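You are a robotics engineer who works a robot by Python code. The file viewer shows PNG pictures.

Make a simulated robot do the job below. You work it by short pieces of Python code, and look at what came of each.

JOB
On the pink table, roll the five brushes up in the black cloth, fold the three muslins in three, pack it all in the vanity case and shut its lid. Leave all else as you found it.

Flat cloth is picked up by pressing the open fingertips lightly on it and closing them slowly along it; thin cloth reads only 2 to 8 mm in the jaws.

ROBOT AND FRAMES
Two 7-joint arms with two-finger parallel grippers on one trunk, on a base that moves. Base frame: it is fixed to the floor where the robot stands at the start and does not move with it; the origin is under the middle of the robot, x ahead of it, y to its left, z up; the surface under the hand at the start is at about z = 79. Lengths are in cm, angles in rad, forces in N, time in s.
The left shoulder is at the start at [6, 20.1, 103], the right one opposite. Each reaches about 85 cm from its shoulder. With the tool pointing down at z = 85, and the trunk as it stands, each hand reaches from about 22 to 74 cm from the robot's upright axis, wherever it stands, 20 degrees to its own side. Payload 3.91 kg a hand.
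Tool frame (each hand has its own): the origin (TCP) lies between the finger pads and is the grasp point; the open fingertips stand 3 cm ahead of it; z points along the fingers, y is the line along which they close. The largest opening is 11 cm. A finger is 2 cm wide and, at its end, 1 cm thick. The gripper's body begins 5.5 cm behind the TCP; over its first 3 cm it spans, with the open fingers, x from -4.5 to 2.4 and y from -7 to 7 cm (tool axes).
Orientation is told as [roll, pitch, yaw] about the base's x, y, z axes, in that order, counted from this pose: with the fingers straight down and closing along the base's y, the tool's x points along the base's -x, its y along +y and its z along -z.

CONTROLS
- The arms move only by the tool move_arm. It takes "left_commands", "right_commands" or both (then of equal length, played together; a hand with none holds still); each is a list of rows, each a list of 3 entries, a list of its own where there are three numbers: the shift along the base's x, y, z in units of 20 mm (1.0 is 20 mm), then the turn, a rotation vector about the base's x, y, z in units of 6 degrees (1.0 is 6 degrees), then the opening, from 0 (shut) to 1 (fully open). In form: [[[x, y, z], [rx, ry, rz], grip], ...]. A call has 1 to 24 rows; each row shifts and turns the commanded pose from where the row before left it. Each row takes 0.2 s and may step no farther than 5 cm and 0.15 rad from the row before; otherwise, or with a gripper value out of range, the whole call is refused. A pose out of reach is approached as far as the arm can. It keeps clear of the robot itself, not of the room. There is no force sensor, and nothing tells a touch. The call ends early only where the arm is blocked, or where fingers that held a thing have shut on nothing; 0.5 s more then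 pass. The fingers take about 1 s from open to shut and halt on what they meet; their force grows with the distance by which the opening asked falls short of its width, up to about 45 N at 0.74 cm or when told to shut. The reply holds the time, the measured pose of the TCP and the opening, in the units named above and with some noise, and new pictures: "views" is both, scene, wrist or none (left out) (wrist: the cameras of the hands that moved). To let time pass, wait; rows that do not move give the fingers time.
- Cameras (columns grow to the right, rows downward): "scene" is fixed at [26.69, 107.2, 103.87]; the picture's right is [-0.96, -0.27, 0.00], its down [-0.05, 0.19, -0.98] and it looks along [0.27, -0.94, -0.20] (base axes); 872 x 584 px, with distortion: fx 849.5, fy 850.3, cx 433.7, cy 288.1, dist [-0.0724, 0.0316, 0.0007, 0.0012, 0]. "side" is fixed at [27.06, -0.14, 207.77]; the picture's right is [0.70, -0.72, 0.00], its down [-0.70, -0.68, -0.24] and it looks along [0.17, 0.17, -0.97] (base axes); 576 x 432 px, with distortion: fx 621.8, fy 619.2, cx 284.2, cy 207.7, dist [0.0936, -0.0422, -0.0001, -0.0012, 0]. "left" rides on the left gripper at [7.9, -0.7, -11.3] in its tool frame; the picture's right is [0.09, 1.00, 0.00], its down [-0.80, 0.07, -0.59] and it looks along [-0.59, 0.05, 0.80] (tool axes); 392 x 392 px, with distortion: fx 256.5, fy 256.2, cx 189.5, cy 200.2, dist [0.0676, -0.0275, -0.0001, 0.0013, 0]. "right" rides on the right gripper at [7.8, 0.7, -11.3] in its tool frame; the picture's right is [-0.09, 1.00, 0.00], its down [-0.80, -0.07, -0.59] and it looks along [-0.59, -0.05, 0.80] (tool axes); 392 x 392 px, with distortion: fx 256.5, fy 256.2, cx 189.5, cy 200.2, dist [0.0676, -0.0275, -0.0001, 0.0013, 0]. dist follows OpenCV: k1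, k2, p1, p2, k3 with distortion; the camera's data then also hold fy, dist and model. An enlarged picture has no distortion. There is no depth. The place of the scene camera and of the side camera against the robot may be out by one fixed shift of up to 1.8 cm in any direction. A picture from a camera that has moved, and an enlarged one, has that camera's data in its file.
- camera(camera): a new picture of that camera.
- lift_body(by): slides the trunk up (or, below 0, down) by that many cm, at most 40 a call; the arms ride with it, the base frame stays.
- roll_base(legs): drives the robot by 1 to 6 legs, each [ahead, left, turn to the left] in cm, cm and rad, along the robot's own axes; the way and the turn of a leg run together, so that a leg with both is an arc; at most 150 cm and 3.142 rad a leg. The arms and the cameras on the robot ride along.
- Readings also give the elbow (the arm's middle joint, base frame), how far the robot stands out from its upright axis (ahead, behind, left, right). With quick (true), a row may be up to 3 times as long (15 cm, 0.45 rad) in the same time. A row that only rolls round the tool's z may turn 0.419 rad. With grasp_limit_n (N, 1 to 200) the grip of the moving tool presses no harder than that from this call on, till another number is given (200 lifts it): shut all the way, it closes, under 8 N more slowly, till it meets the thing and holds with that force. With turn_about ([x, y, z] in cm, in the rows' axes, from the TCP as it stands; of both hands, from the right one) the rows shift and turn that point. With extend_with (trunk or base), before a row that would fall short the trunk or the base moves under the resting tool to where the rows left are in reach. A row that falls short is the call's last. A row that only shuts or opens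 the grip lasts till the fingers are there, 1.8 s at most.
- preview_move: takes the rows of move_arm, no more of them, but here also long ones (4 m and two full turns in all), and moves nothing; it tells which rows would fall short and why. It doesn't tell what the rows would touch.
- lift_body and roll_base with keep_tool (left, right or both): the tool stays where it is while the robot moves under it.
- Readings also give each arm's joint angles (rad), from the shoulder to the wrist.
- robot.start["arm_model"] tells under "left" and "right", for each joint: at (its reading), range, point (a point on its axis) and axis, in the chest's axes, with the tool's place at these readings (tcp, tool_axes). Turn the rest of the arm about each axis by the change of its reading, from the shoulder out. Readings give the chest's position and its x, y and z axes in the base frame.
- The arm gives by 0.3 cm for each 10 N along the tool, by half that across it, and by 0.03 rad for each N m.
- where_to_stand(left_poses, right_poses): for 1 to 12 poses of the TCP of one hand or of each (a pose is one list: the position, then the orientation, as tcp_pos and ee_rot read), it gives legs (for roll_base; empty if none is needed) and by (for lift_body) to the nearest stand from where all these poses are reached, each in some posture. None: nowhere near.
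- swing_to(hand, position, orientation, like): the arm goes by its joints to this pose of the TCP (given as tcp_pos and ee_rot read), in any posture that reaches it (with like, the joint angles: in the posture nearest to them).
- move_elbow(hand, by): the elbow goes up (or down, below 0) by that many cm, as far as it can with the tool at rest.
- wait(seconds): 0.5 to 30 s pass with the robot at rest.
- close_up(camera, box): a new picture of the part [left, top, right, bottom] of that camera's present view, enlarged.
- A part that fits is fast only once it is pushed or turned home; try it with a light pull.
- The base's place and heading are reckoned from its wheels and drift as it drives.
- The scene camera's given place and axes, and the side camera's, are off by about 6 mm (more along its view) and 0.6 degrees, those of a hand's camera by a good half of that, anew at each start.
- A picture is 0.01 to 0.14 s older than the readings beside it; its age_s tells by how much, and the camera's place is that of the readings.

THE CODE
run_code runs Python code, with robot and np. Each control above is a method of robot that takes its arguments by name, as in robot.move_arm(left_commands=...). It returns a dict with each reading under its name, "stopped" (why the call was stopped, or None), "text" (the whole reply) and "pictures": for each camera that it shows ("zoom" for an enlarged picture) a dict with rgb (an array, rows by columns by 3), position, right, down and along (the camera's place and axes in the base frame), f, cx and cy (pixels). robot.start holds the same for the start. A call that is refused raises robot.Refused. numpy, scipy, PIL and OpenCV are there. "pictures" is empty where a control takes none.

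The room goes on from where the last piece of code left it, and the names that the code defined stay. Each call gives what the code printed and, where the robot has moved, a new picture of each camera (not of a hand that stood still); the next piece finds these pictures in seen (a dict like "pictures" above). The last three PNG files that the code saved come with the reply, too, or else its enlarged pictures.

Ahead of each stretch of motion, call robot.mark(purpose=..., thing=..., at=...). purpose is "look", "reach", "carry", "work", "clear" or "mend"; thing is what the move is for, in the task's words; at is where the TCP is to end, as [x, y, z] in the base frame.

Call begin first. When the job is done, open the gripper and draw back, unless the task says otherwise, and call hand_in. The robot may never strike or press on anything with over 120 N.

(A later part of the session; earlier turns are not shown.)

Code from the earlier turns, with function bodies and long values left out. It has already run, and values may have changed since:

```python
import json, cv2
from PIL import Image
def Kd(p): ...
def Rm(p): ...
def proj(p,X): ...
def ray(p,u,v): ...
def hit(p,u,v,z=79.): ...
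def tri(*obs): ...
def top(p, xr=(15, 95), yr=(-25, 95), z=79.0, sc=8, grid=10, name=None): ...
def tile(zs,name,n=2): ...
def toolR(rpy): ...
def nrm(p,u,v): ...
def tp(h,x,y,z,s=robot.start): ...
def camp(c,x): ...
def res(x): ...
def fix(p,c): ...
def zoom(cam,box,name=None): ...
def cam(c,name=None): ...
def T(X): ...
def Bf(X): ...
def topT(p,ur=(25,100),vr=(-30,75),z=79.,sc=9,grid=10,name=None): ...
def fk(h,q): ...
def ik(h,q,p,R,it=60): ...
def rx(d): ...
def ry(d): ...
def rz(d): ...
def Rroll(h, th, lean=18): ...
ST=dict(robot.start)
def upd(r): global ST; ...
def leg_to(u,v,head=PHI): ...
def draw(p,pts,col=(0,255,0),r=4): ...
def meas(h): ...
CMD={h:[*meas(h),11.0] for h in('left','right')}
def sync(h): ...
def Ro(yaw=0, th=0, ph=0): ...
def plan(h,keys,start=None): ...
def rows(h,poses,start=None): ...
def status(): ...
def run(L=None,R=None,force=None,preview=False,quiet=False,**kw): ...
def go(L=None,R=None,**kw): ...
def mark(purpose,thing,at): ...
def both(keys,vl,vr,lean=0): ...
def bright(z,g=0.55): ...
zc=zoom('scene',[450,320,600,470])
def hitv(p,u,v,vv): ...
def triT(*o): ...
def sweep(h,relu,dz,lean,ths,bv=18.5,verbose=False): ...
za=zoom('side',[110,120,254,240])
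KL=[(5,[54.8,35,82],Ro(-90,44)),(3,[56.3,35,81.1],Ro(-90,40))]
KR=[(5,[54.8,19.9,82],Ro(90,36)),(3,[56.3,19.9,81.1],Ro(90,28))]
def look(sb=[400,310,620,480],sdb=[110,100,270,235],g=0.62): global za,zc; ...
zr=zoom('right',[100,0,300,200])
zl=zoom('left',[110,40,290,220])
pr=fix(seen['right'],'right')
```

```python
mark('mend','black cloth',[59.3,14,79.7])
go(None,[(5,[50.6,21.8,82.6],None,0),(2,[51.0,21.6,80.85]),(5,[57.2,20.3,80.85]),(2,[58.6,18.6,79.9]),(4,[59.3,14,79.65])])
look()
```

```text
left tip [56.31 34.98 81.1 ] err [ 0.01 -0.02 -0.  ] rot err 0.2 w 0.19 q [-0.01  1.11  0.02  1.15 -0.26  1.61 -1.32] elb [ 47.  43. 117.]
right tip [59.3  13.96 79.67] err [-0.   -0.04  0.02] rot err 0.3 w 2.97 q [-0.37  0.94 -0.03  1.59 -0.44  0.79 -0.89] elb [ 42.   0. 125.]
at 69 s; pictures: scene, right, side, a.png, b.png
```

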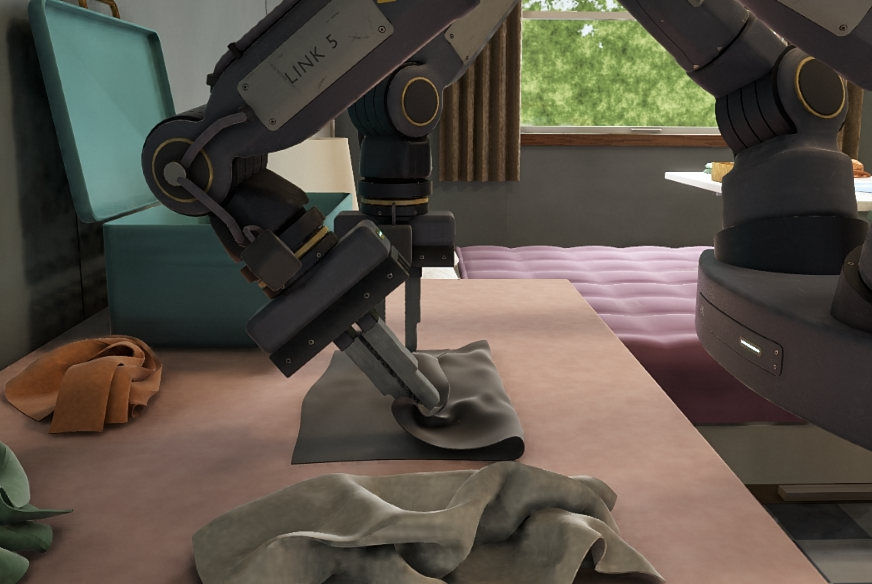

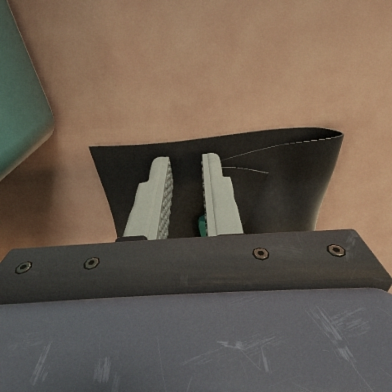

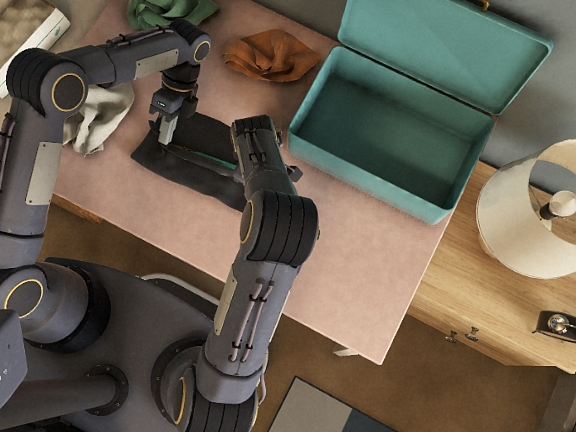

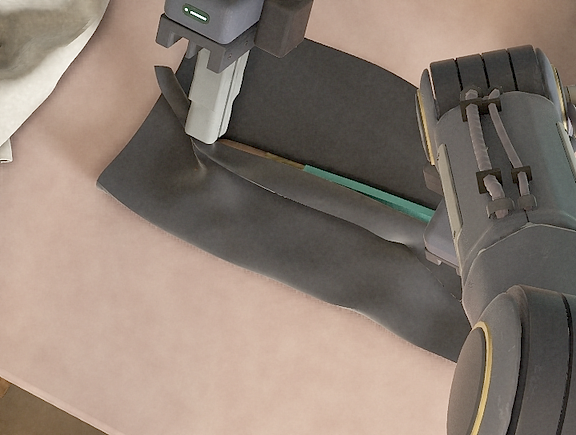

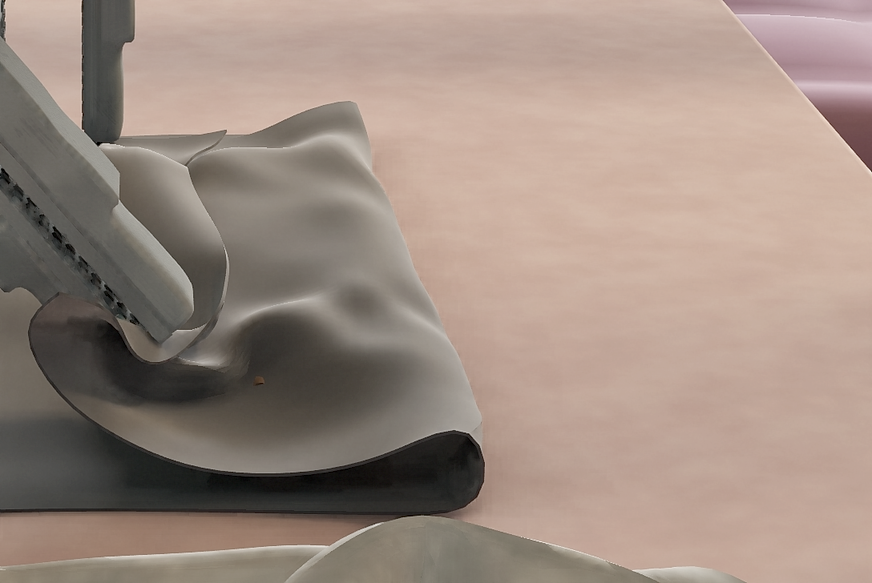

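```python
zr=zoom('right',[170,80,370,280]); Image.fromarray(cv2.resize(bright(zr,0.5),None,fx=2,fy=2,interpolation=cv2.INTER_CUBIC)).save('c.png')
im=topT(za,(44,70),(8,48),z=80.3,sc=22,grid=5); Image.fromarray(bright(im)).save('a.png')
zl=zoom('left',[110,40,310,240]); Image.fromarray(cv2.resize(bright(zl),None,fx=2,fy=2,interpolation=cv2.INTER_CUBIC)).save('b.png')
```

```text
at 70 s; pictures: c.png, a.png, b.png
```

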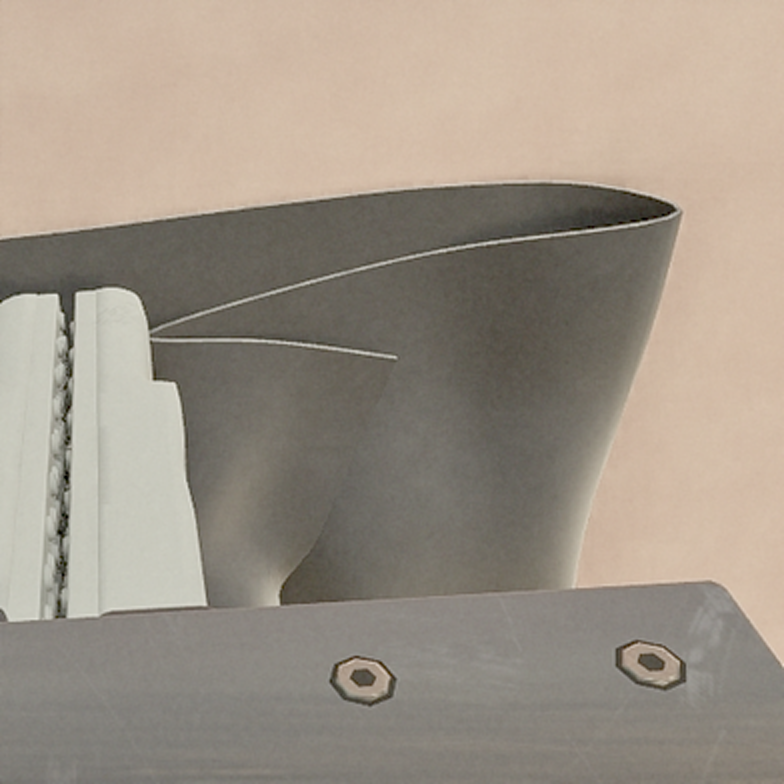

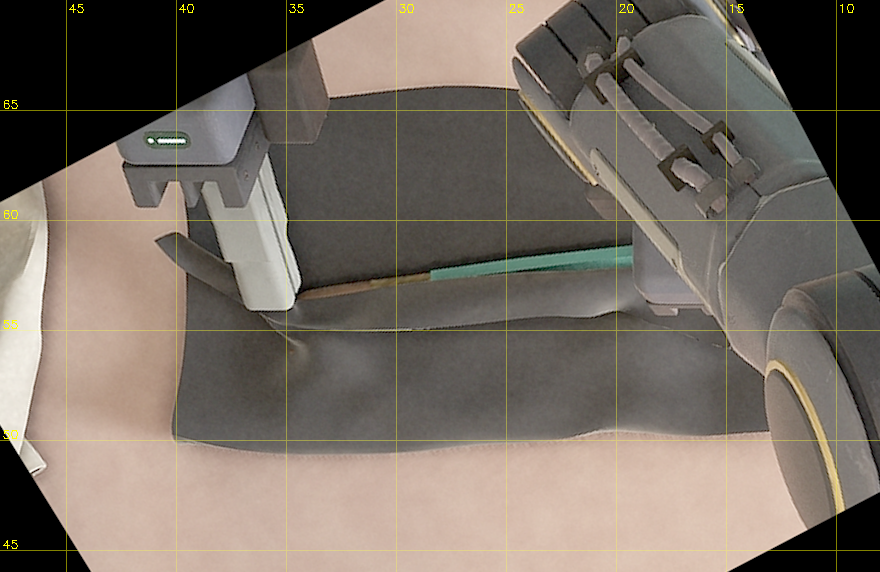

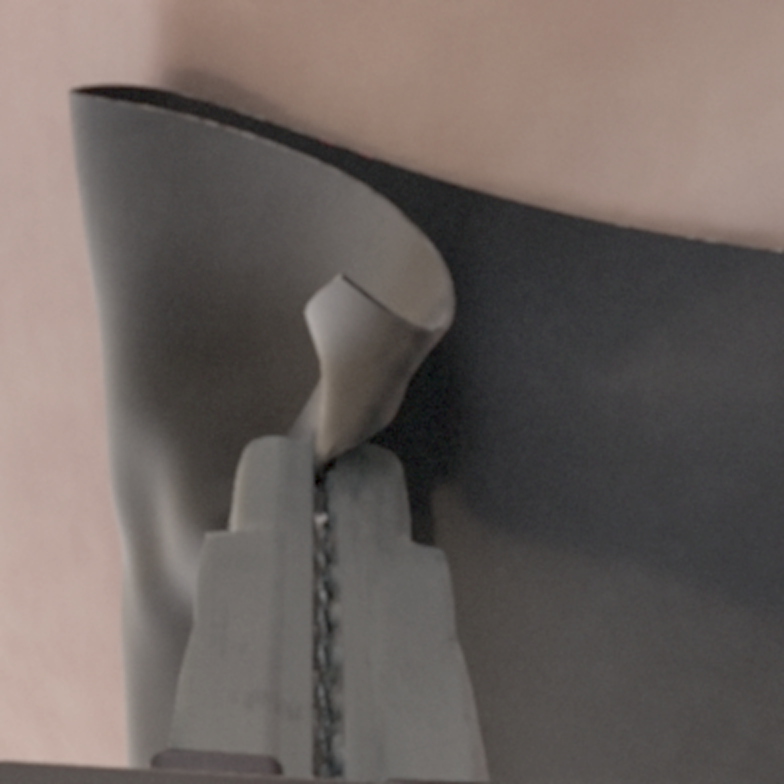

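```python
mark('clear','black cloth',[54,32,84])
go([(1,None,None,1.3)],None,quiet=True)
KL=[(4,[59.6,36.5,81.1],Ro(-90,36),1.5),(3,[59.3,36,84],Ro(-90,25),5),(5,[54.2,33.5,84.8],Ro(-90,0,8),10.5)]
KR=[(2,[60,14,80.2]),(3,[59.5,15,84],None,3),(7,[54.2,21,84.8],Ro(90,0,-8),10.5)]
go(KL,KR)
look()
```

```text
left tip [54.2  33.47 84.77] err [ 0.   -0.03 -0.03] rot err 0.2 w 10.52 q [-0.03  0.56  0.05  1.91 -0.37  0.72 -1.2 ] elb [ 35.  47. 130.]
right tip [54.24 20.93 84.77] err [ 0.04 -0.07 -0.03] rot err 0.1 w 10.47 q [-0.45  0.82  0.07  1.71 -0.35  0.75 -0.8 ] elb [ 39.  -0. 128.]
at 74 s; pictures: scene, right, left, side, a.png, b.png
```

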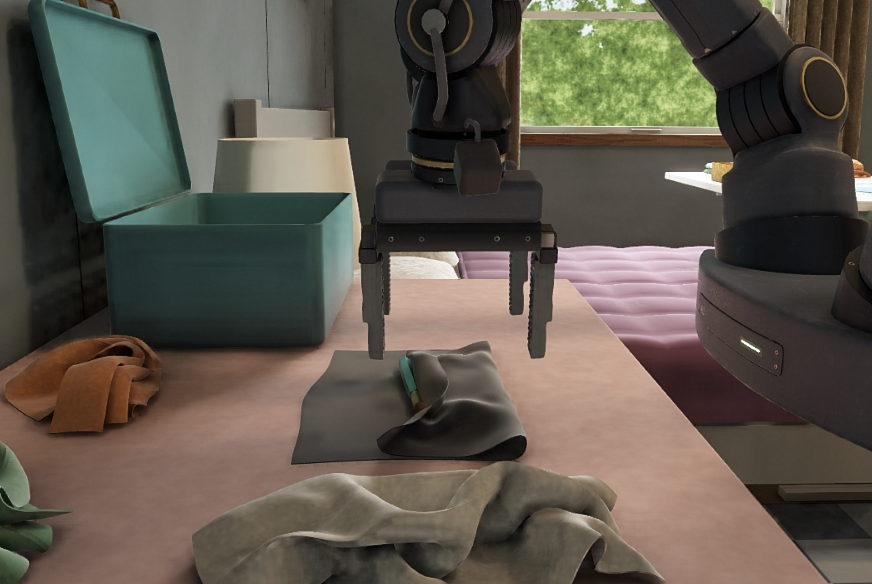

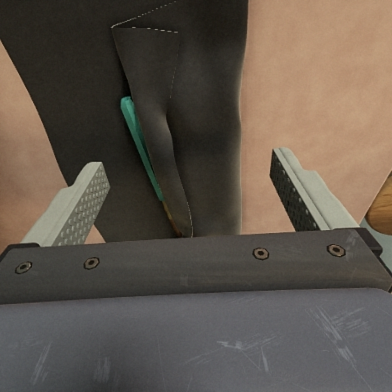

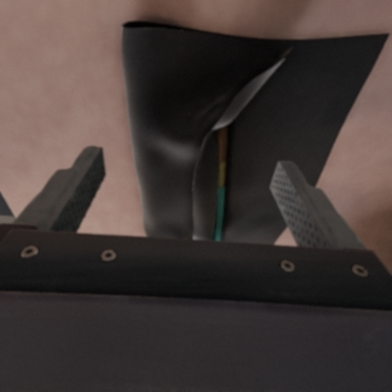

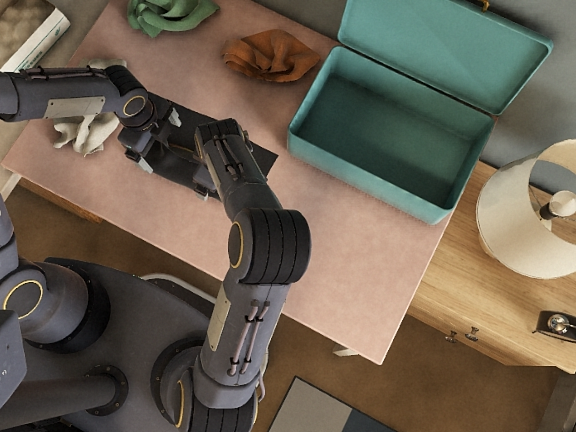

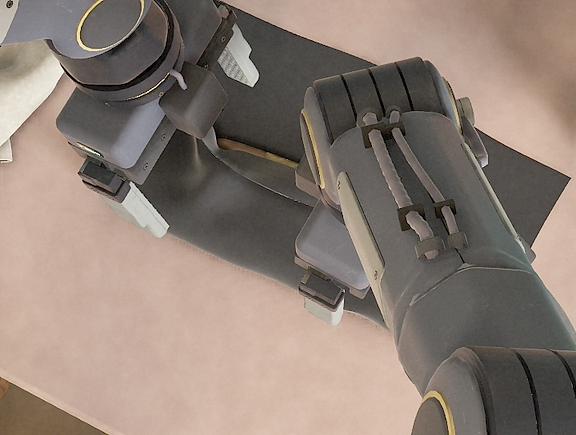

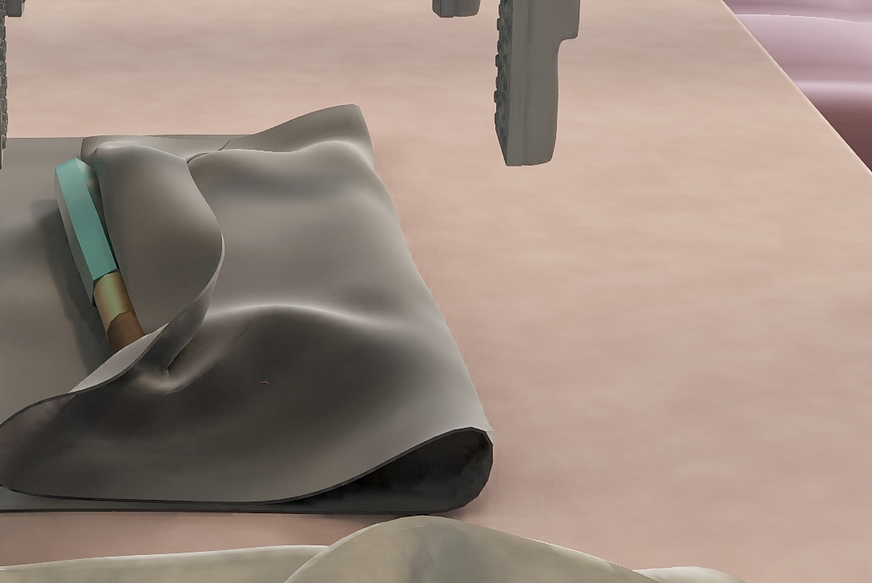

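```python
pr=fix(seen['right'],'right'); pl=fix(seen['left'],'left')
print('teal',T(hit(pr,127,102,79.8)),T(hit(pr,160,198,79.8)),T(hit(pl,222,187,79.8)),T(hit(pl,223,135,79.8)))
print('rear',T(hit(pr,241,120,79.8)),T(hit(pr,241,200,79.8)),T(hit(pl,145,200,79.8)),T(hit(pl,133,140,79.8)))
mark('work','brushes in the cloth',[51.1,26.6,79.55])
LEAN=12
def RL(th): return Ro(-90,th,LEAN)
def RR(th): return Ro(90,th,-LEAN)
go([(3,[53.7,31.4,81.5],RL(0),10.4),(2,[53.7,31,79.55])],[(3,[54.6,21.9,81.5],RR(0),10.4),(2,[54.6,22.3,79.55])])
look()
```

```text
teal [58.38 18.54 79.8 ] [57.65 28.14 79.8 ] [57.53 27.91 79.8 ] [56.67 33.2  79.8 ]
rear [50.22 20.66 79.8 ] [49.74 29.19 79.8 ] [50.41 25.53 79.8 ] [49.71 32.1  79.8 ]
left tip [53.67 31.01 79.57] err [-0.03  0.01  0.02] rot err 0.2 w 10.52 q [ 0.    0.69  0.06  1.94 -0.36  0.53 -1.21] elb [ 38.  47. 127.]
right tip [54.58 22.21 79.48] err [-0.02 -0.09 -0.07] rot err 0.4 w 10.47 q [-0.39  0.94  0.08  1.71 -0.36  0.59 -0.83] elb [ 42.   1. 125.]
at 75 s; pictures: scene, right, left, side, a.png, b.png
```

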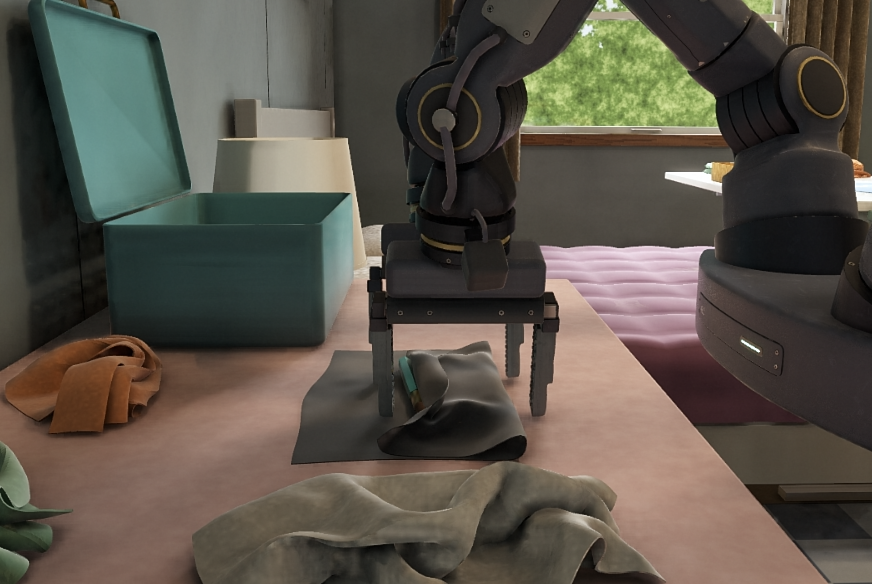

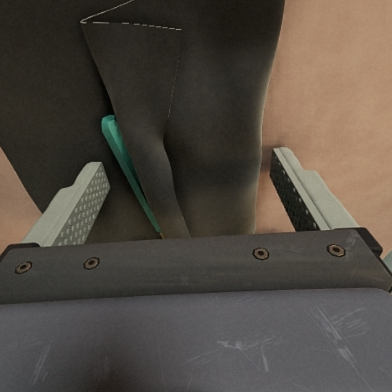

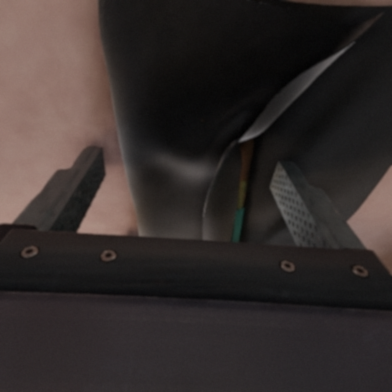

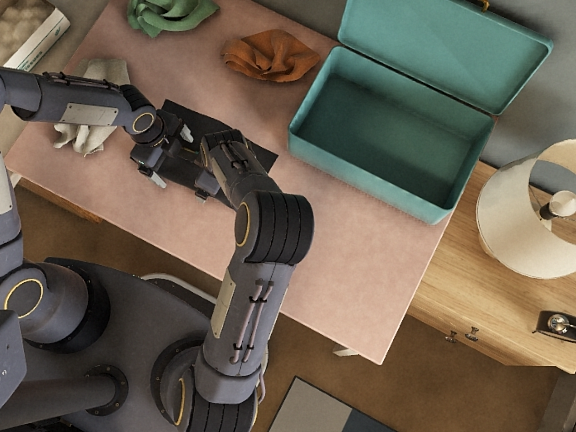

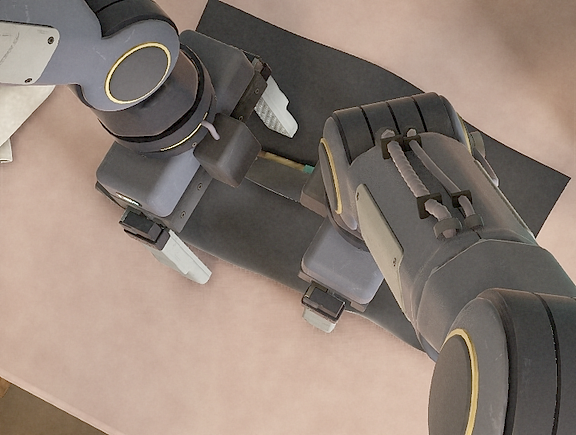

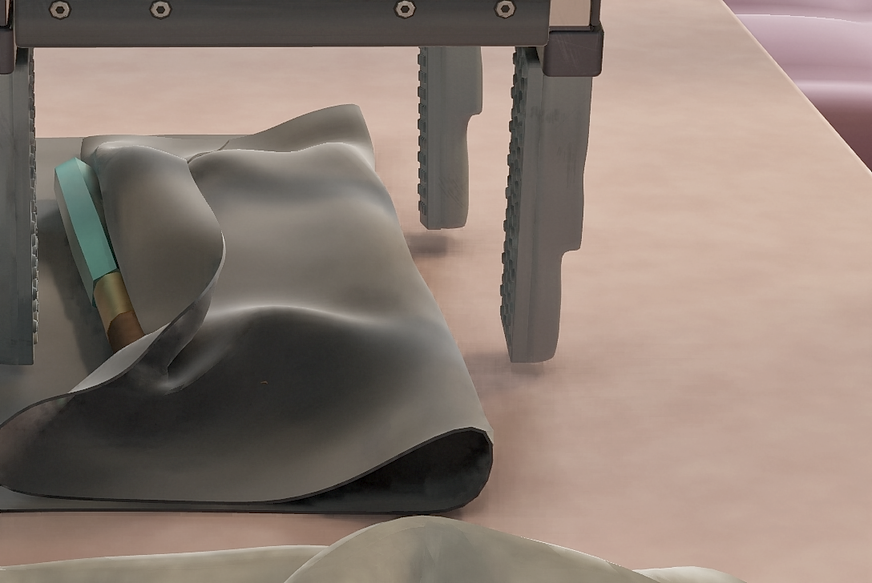

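```python
c0=ST['clock']
go([(14,[51.9,31,79.55],None,4.6)],[(14,[52.1,22.3,79.55],None,4.6)],force=15)
print(ST['clock']-c0)
look()
```

```text
left tip [51.85 30.94 79.53] err [-0.05 -0.06 -0.02] rot err 0.3 w 4.57 q [-0.    0.67  0.06  2.   -0.37  0.5  -1.19] elb [ 38.  47. 128.]
right tip [52.04 22.26 79.58] err [-0.06 -0.04  0.03] rot err 0.3 w 4.55 q [-0.43  0.91  0.07  1.8  -0.36  0.53 -0.78] elb [ 41.   1. 126.]
4.5
at 80 s; pictures: scene, right, left, side, a.png, b.png
```

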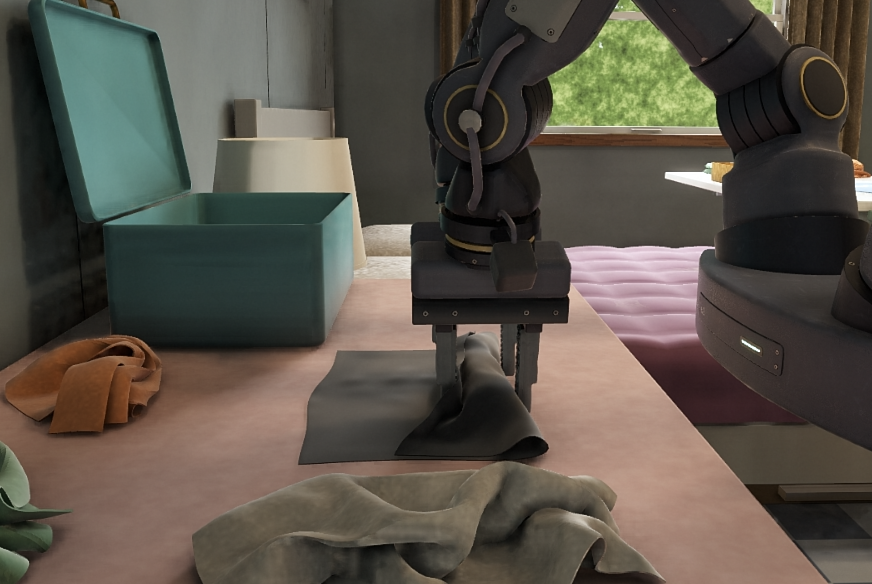

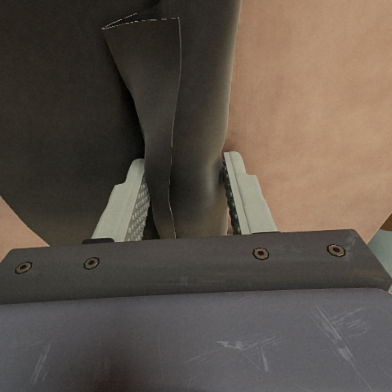

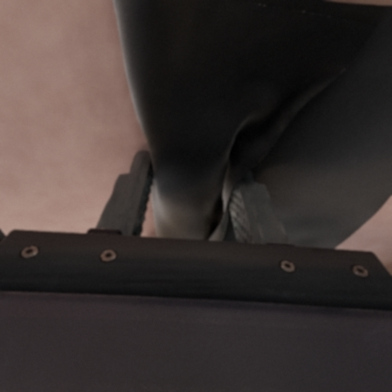

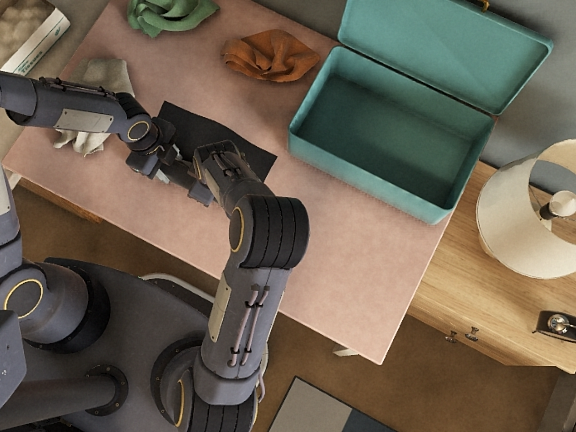

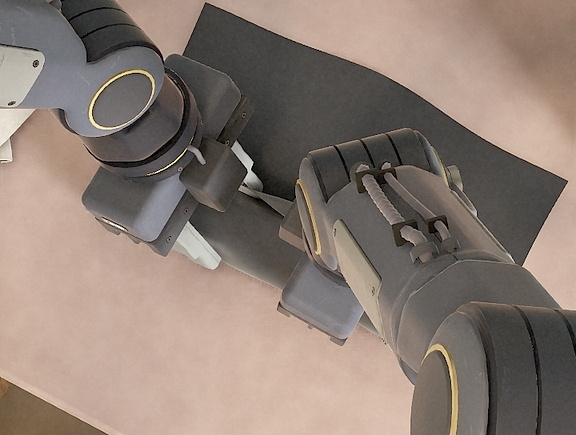

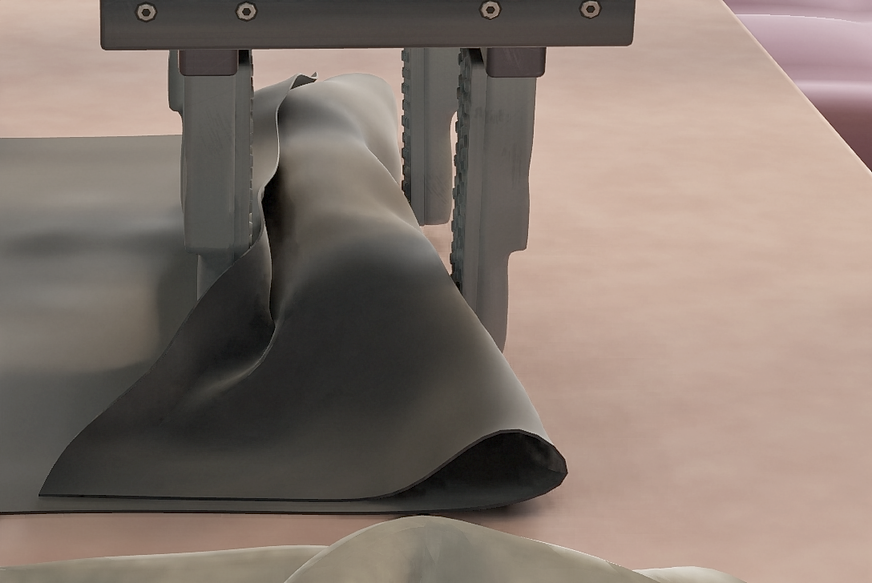

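```python
go([(4,[51.3,31,79.55],None,3.0)],[(4,[51.5,22.3,79.55],None,3.1)],force=9)
look()
```

```text
left tip [51.29 31.01 79.57] err [-0.01  0.01  0.02] rot err 0.2 w 3.0 q [-0.01  0.66  0.05  2.03 -0.37  0.49 -1.18] elb [ 38.  47. 128.]
right tip [51.48 22.25 79.54] err [-0.02 -0.05 -0.01] rot err 0.1 w 3.1 q [-0.43  0.9   0.07  1.82 -0.37  0.52 -0.78] elb [ 40.   1. 126.]
at 82 s; pictures: scene, right, left, side, a.png, b.png
```

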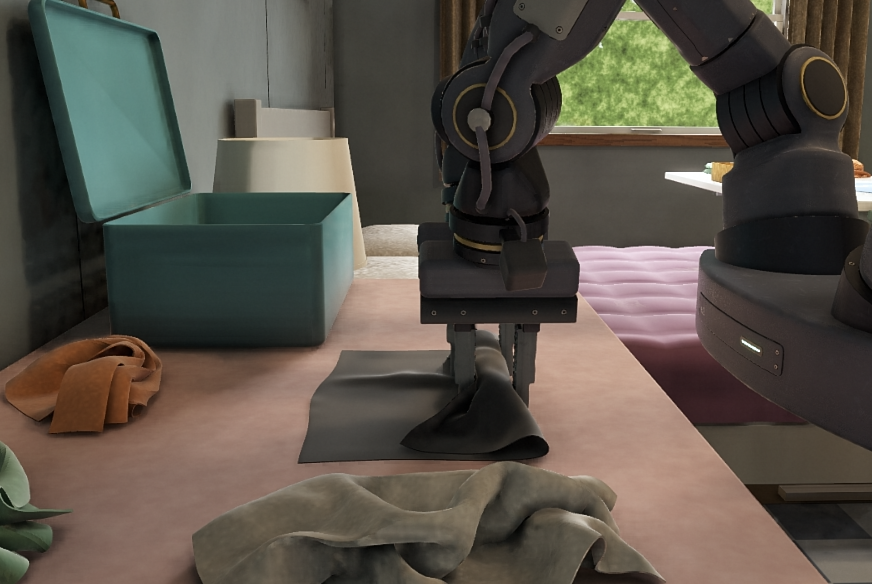

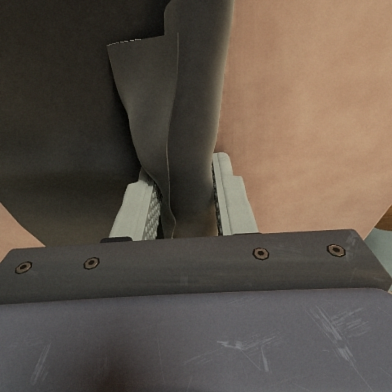

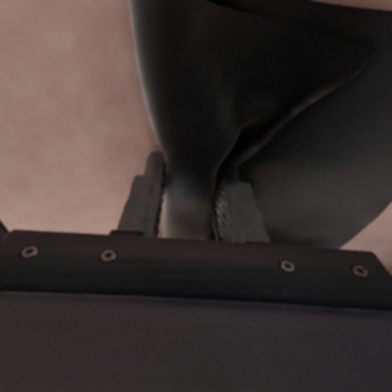

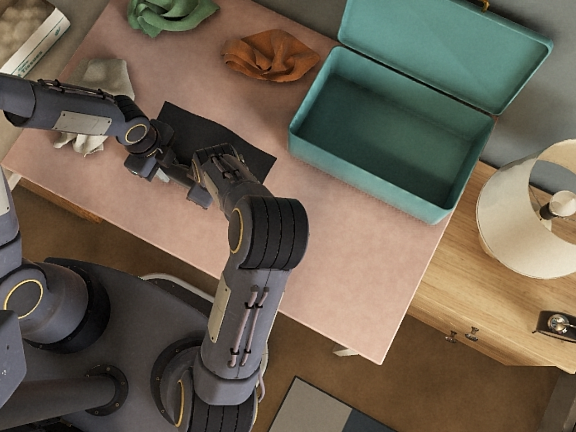

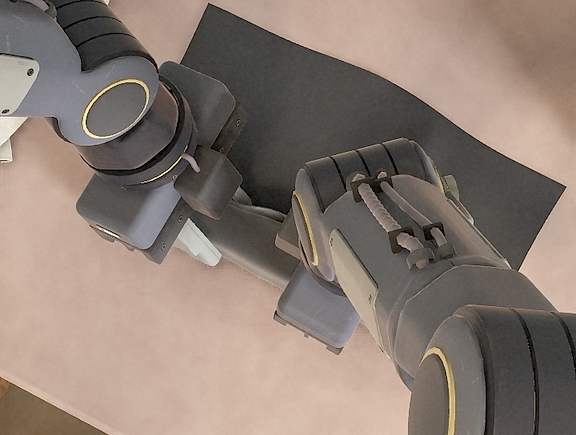

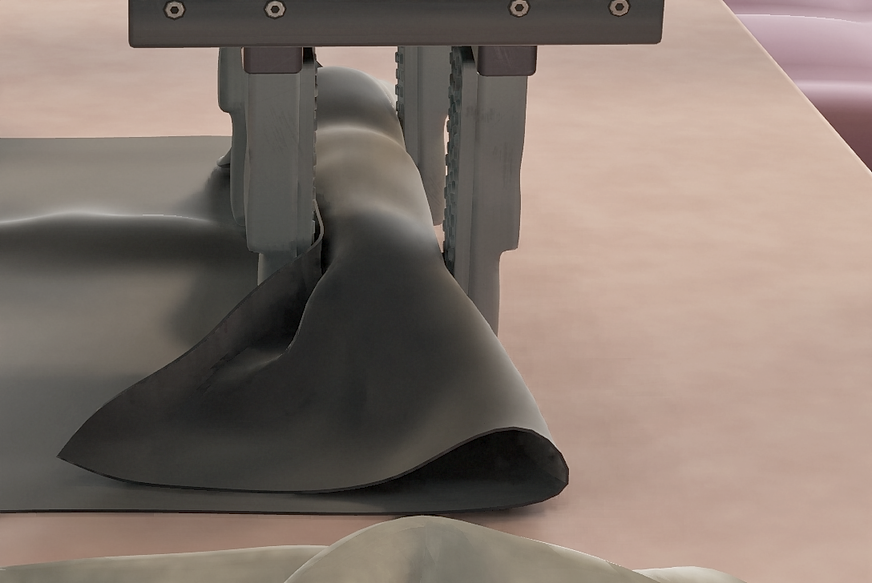

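```python
LL,LR=19,5
def RL(th,l=None): return Ro(-90,th,LL if l is None else l)
def RR(th,l=None): return Ro(90,th,-(LR if l is None else l))
go([(1,None,None,2.4)],[(1,None,None,2.5)],force=6)
KL=[];KR=[]
for k in range(1,10):
    f=k/9; th=65*f; z=79.55+2.3*np.sin(np.radians(th)); u=51.4-2.6*f
    KL.append((1,[u,31,z+0.1*f],RL(th,12+7*f))); KR.append((1,[u,22.3,z],RR(th,12-7*f)))
r=go(KL,KR,preview=True)
if 'every row' in r['text']:
    go(KL,KR); look()
```

```text
left tip [51.27 30.95 79.59] err [-0.03 -0.05  0.04] rot err 0.2 w 2.41 q [-0.01  0.66  0.05  2.03 -0.37  0.48 -1.18] elb [ 38.  47. 128.]
right tip [51.51 22.25 79.54] err [ 0.01 -0.05 -0.01] rot err 0.2 w 2.51 q [-0.43  0.9   0.07  1.82 -0.36  0.52 -0.78] elb [ 41.   1. 126.]
left rows 9 max step 0.32 0.127
right rows 9 max step 0.28 0.127
every row is in reach
STOPPED: stopped in row 4 (right hand): the held thing left the tool; the commanded pose is now the measured one
clock: 85.4
left_tcp_pos: [40.36, 45.26, 83.2]
left_ee_rot: [-0.424, -0.236, -1.176]
left_width: 2.45
left_joint angles: [0.103, 0.815, 0.152, 1.714, -0.192, 1.025, -1.283]
left_elbow: [25.7, 58.2, 123.9]
right_tcp_pos: [43.25, 35.7, 83.16]
right_ee_rot: [0.417, -0.152, 1.799]
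right_width: 2.47
right_joint angles: [-0.293, 1.049, 0.185, 1.497, -0.168, 1.052, -0.937]
right_elbow: [42.6, 12.7, 121.7]
left joints allow a turn about the tool's z of: [2.443, -5.236]
right joints allow a turn about the tool's z of: [4.712, -2.618]
trunk travel left (down, up): [-47.4, 11.6]
robot x, y, heading: [4.93, 20.56, 0.283]
stands out: [55.0, 29.0, 38.0, 29.0]
chest position: [5.22, 20.56, 103.36]
chest axes: [[0.9601, 0.2798, -0.003], [-0.2798, 0.9601, -0.0007], [0.0027, 0.0015, 1.0]]
stopped in row 4 (right hand): the held thing left the tool; the commanded pose is now the measured one
left tip [50.5  30.99 80.54] err [ 1.7  -0.01 -1.19] rot err 41.6 w 2.45 q [ 0.1   0.81  0.15  1.71 -0.19  1.02 -1.28] elb [ 41.  48. 124.]
right tip [50.5  22.26 80.45] err [ 1.7  -0.04 -1.19] rot err 41.6 w 2.47 q [-0.29  1.05  0.18  1.5  -0.17  1.05 -0.94] elb [ 44.  -0. 122.]
Traceback (most recent call last):
  File "code37", line 12, in <module>
    go(KL,KR); look()
    ~~^^^^^^^
  File "code13", line 57, in go
    def go(L=None,R=None,**kw): return run(plan('left',L) if L else None,plan('right',R) if R else None,**kw)
                                       ~~~^^^^^^^^^^^^^^^^^^^^^^^^^^^^^^^^^^^^^^^^^^^^^^^^^^^^^^^^^^^^^^^^^^^
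  File "code13", line 54, in run
    raise RuntimeError('stopped')
RuntimeError: stopped
at 86 s; pictures: scene, right, left, side
```

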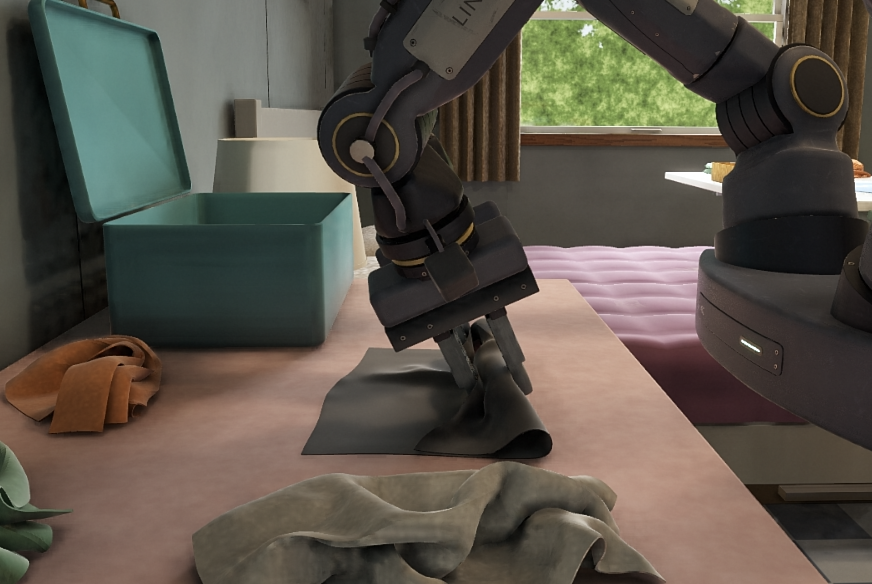

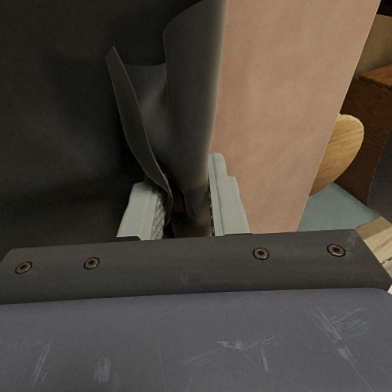

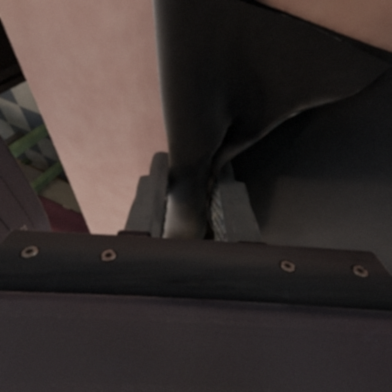

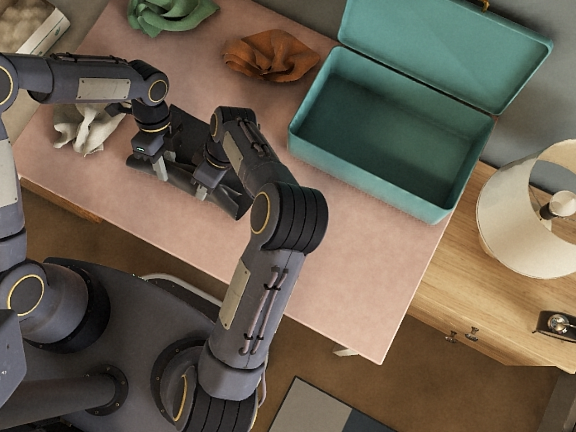

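```python
look()
zr=zoom('right',[120,120,260,260]); zl=zoom('left',[120,110,260,250])
tile([cv2.resize(bright(z,0.45),None,fx=1.5,fy=1.5,interpolation=cv2.INTER_CUBIC) for z in(zl,zr)],'c.png')
```

```text
at 86 s; pictures: a.png, b.png, c.png
```

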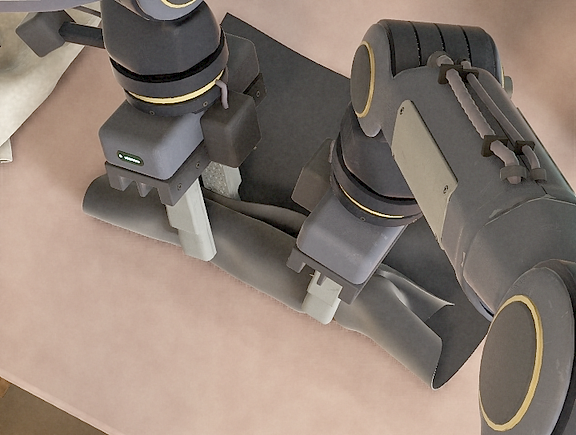

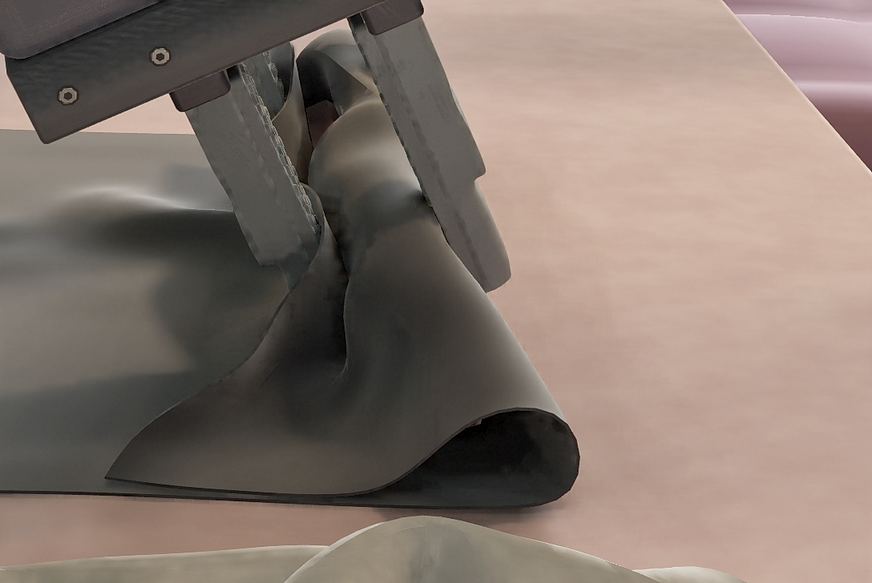

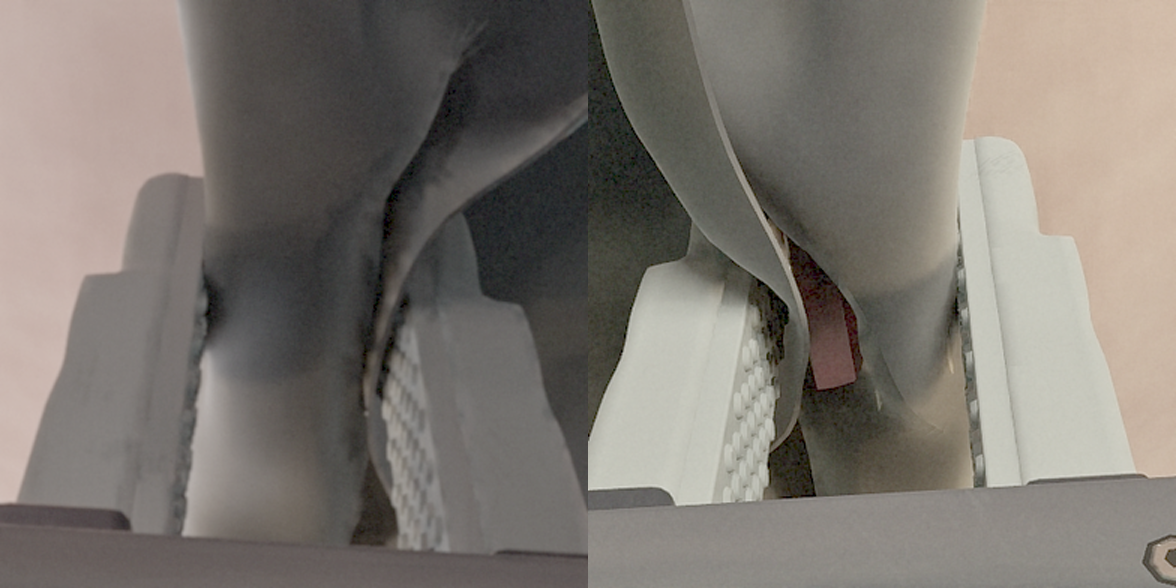

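```python
CMD['left'][2]=2.45; CMD['right'][2]=2.47
mark('clear','brushes in the cloth',[50.5,26.6,85])
go([(5,[50.0,31,80.2],RL(8,12),5.0),(2,[50.3,31,80.6],RL(3,10),7.2),(3,[51.5,32,85],RL(0,6),7.2)],
   [(5,[50.0,22.3,80.2],RR(8,8),5.0),(2,[50.3,22.3,80.6],RR(3,6),7.2),(3,[51.5,21.3,85],RR(0,4),7.2)],force=200)
look()
```

```text
left tip [51.45 32.04 85.01] err [-0.05  0.04  0.01] rot err 0.2 w 7.2 q [-0.12  0.53  0.04  2.01 -0.42  0.68 -1.08] elb [ 34.  46. 131.]
right tip [51.44 21.25 85.03] err [-0.06 -0.05  0.03] rot err 0.2 w 7.24 q [-0.56  0.8   0.02  1.77 -0.37  0.76 -0.71] elb [ 37.   2. 130.]
at 89 s; pictures: scene, right, left, side, a.png, b.png
```

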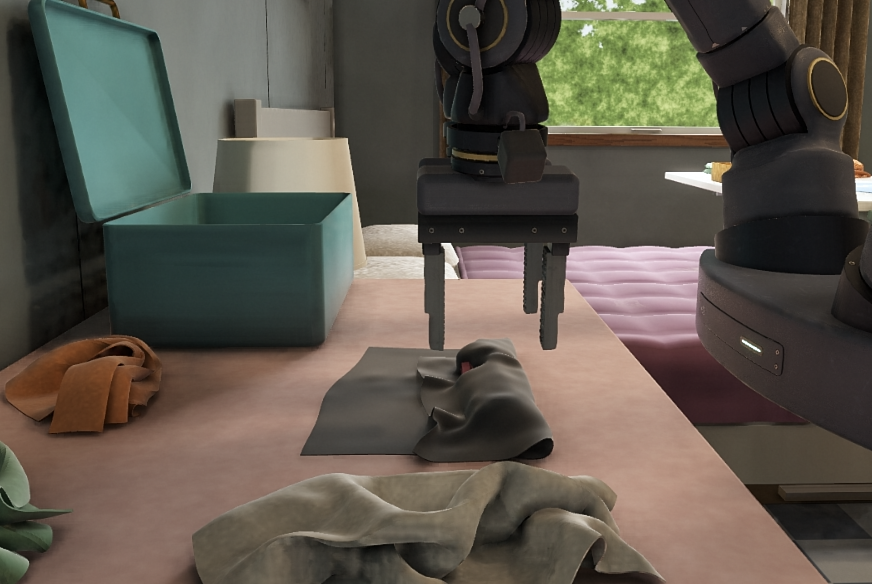

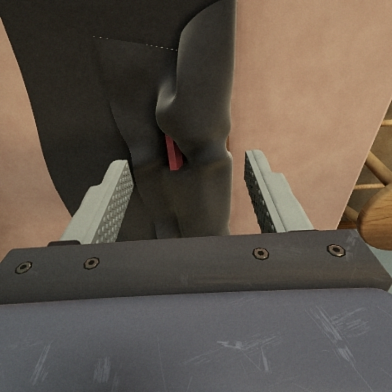

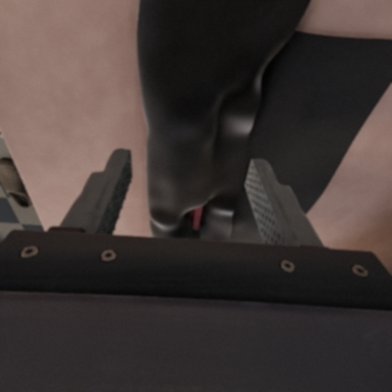

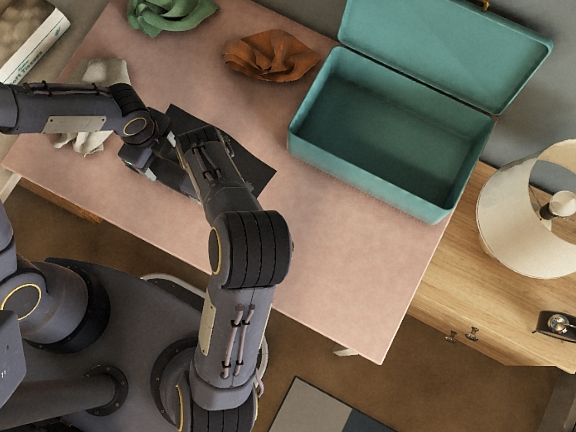

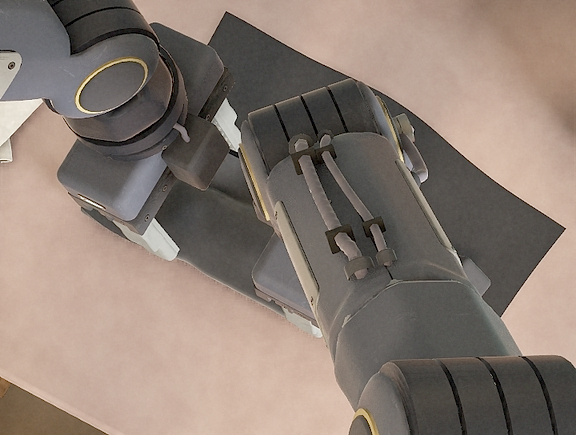

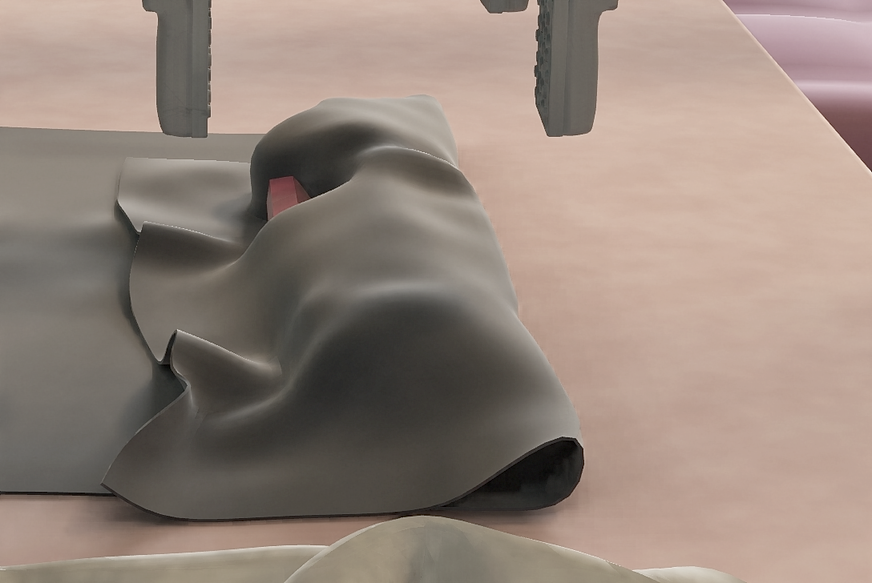

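```python
for uv in[(224,11),(260,33),(300,57),(345,75),(385,92),(440,135),(500,183),(566,228),(500,316)]: print(uv,T(hit(za,*uv,79.1)))
pr=fix(seen['right'],'right'); pl=fix(seen['left'],'left')
print('flap R corner',T(hit(pr,93,37,79.3)),'rear',T(hit(pr,233,60,80)),T(hit(pr,230,200,80)),T(hit(pl,147,130,80)),'front',T(hit(pr,157,100,80.5)))
print('left edge',T(hit(pl,299,33,79.1)),T(hit(pl,390,37,79.1)))
```

```text
(224, 11) [65.08 39.25 79.1 ]
(260, 33) [64.82 36.26 79.1 ]
(300, 57) [64.56 32.96 79.1 ]
(345, 75) [64.84 29.6  79.1 ]
(385, 92) [65.03 26.59 79.1 ]
(440, 135) [64.05 21.8  79.1 ]
(500, 183) [62.92 16.59 79.1 ]
(566, 228) [62.18 11.19 79.1 ]
(500, 316) [54.77 12.21 79.1 ]
flap R corner [56.93 14.72 79.3 ] rear [48.13 16.61 80.  ] [48.11 28.63 80.  ] [48.14 31.82 80.  ] front [53.4  18.48 80.5 ]
left edge [57.55 38.59 79.1 ] [63.16 38.79 79.1 ]
at 89 s; pictures: none, as the robot has not moved
```

```python
mark('reach','black cloth',[62,25.5,79])
go([(6,[62.8,36.8,82.5],Ro(-94),2.4),(3,[63.3,37.2,79.0])],[(6,[60.3,14.1,82.5],Ro(83),2.4),(3,[60.9,13.7,78.97])])
go([(1,None,None,0)],[(1,None,None,0)],force=7)
look(sb=[290,310,590,490])
```

```text
left tip [63.26 37.13 79.2 ] err [-0.04 -0.07  0.2 ] rot err 0.2 w 2.4 q [-0.01  0.85 -0.    1.56 -0.5   0.8  -1.26] elb [ 42.  45. 124.]
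right tip [60.78 13.67 79.1 ] err [-0.12 -0.03  0.13] rot err 0.2 w 2.42 q [-0.37  0.98 -0.06  1.53 -0.41  0.79 -0.81] elb [ 43.   1. 124.]
left tip [63.31 37.16 79.21] err [ 0.01 -0.04  0.21] rot err 0.5 w 0.0 q [-0.01  0.85  0.    1.56 -0.5   0.79 -1.26] elb [ 42.  45. 124.]
right tip [60.89 13.67 79.11] err [-0.01 -0.03  0.14] rot err 0.2 w 0.0 q [-0.36  0.97 -0.05  1.53 -0.41  0.79 -0.82] elb [ 43.   0. 124.]
at 94 s; pictures: scene, right, left, side, a.png, b.png
```

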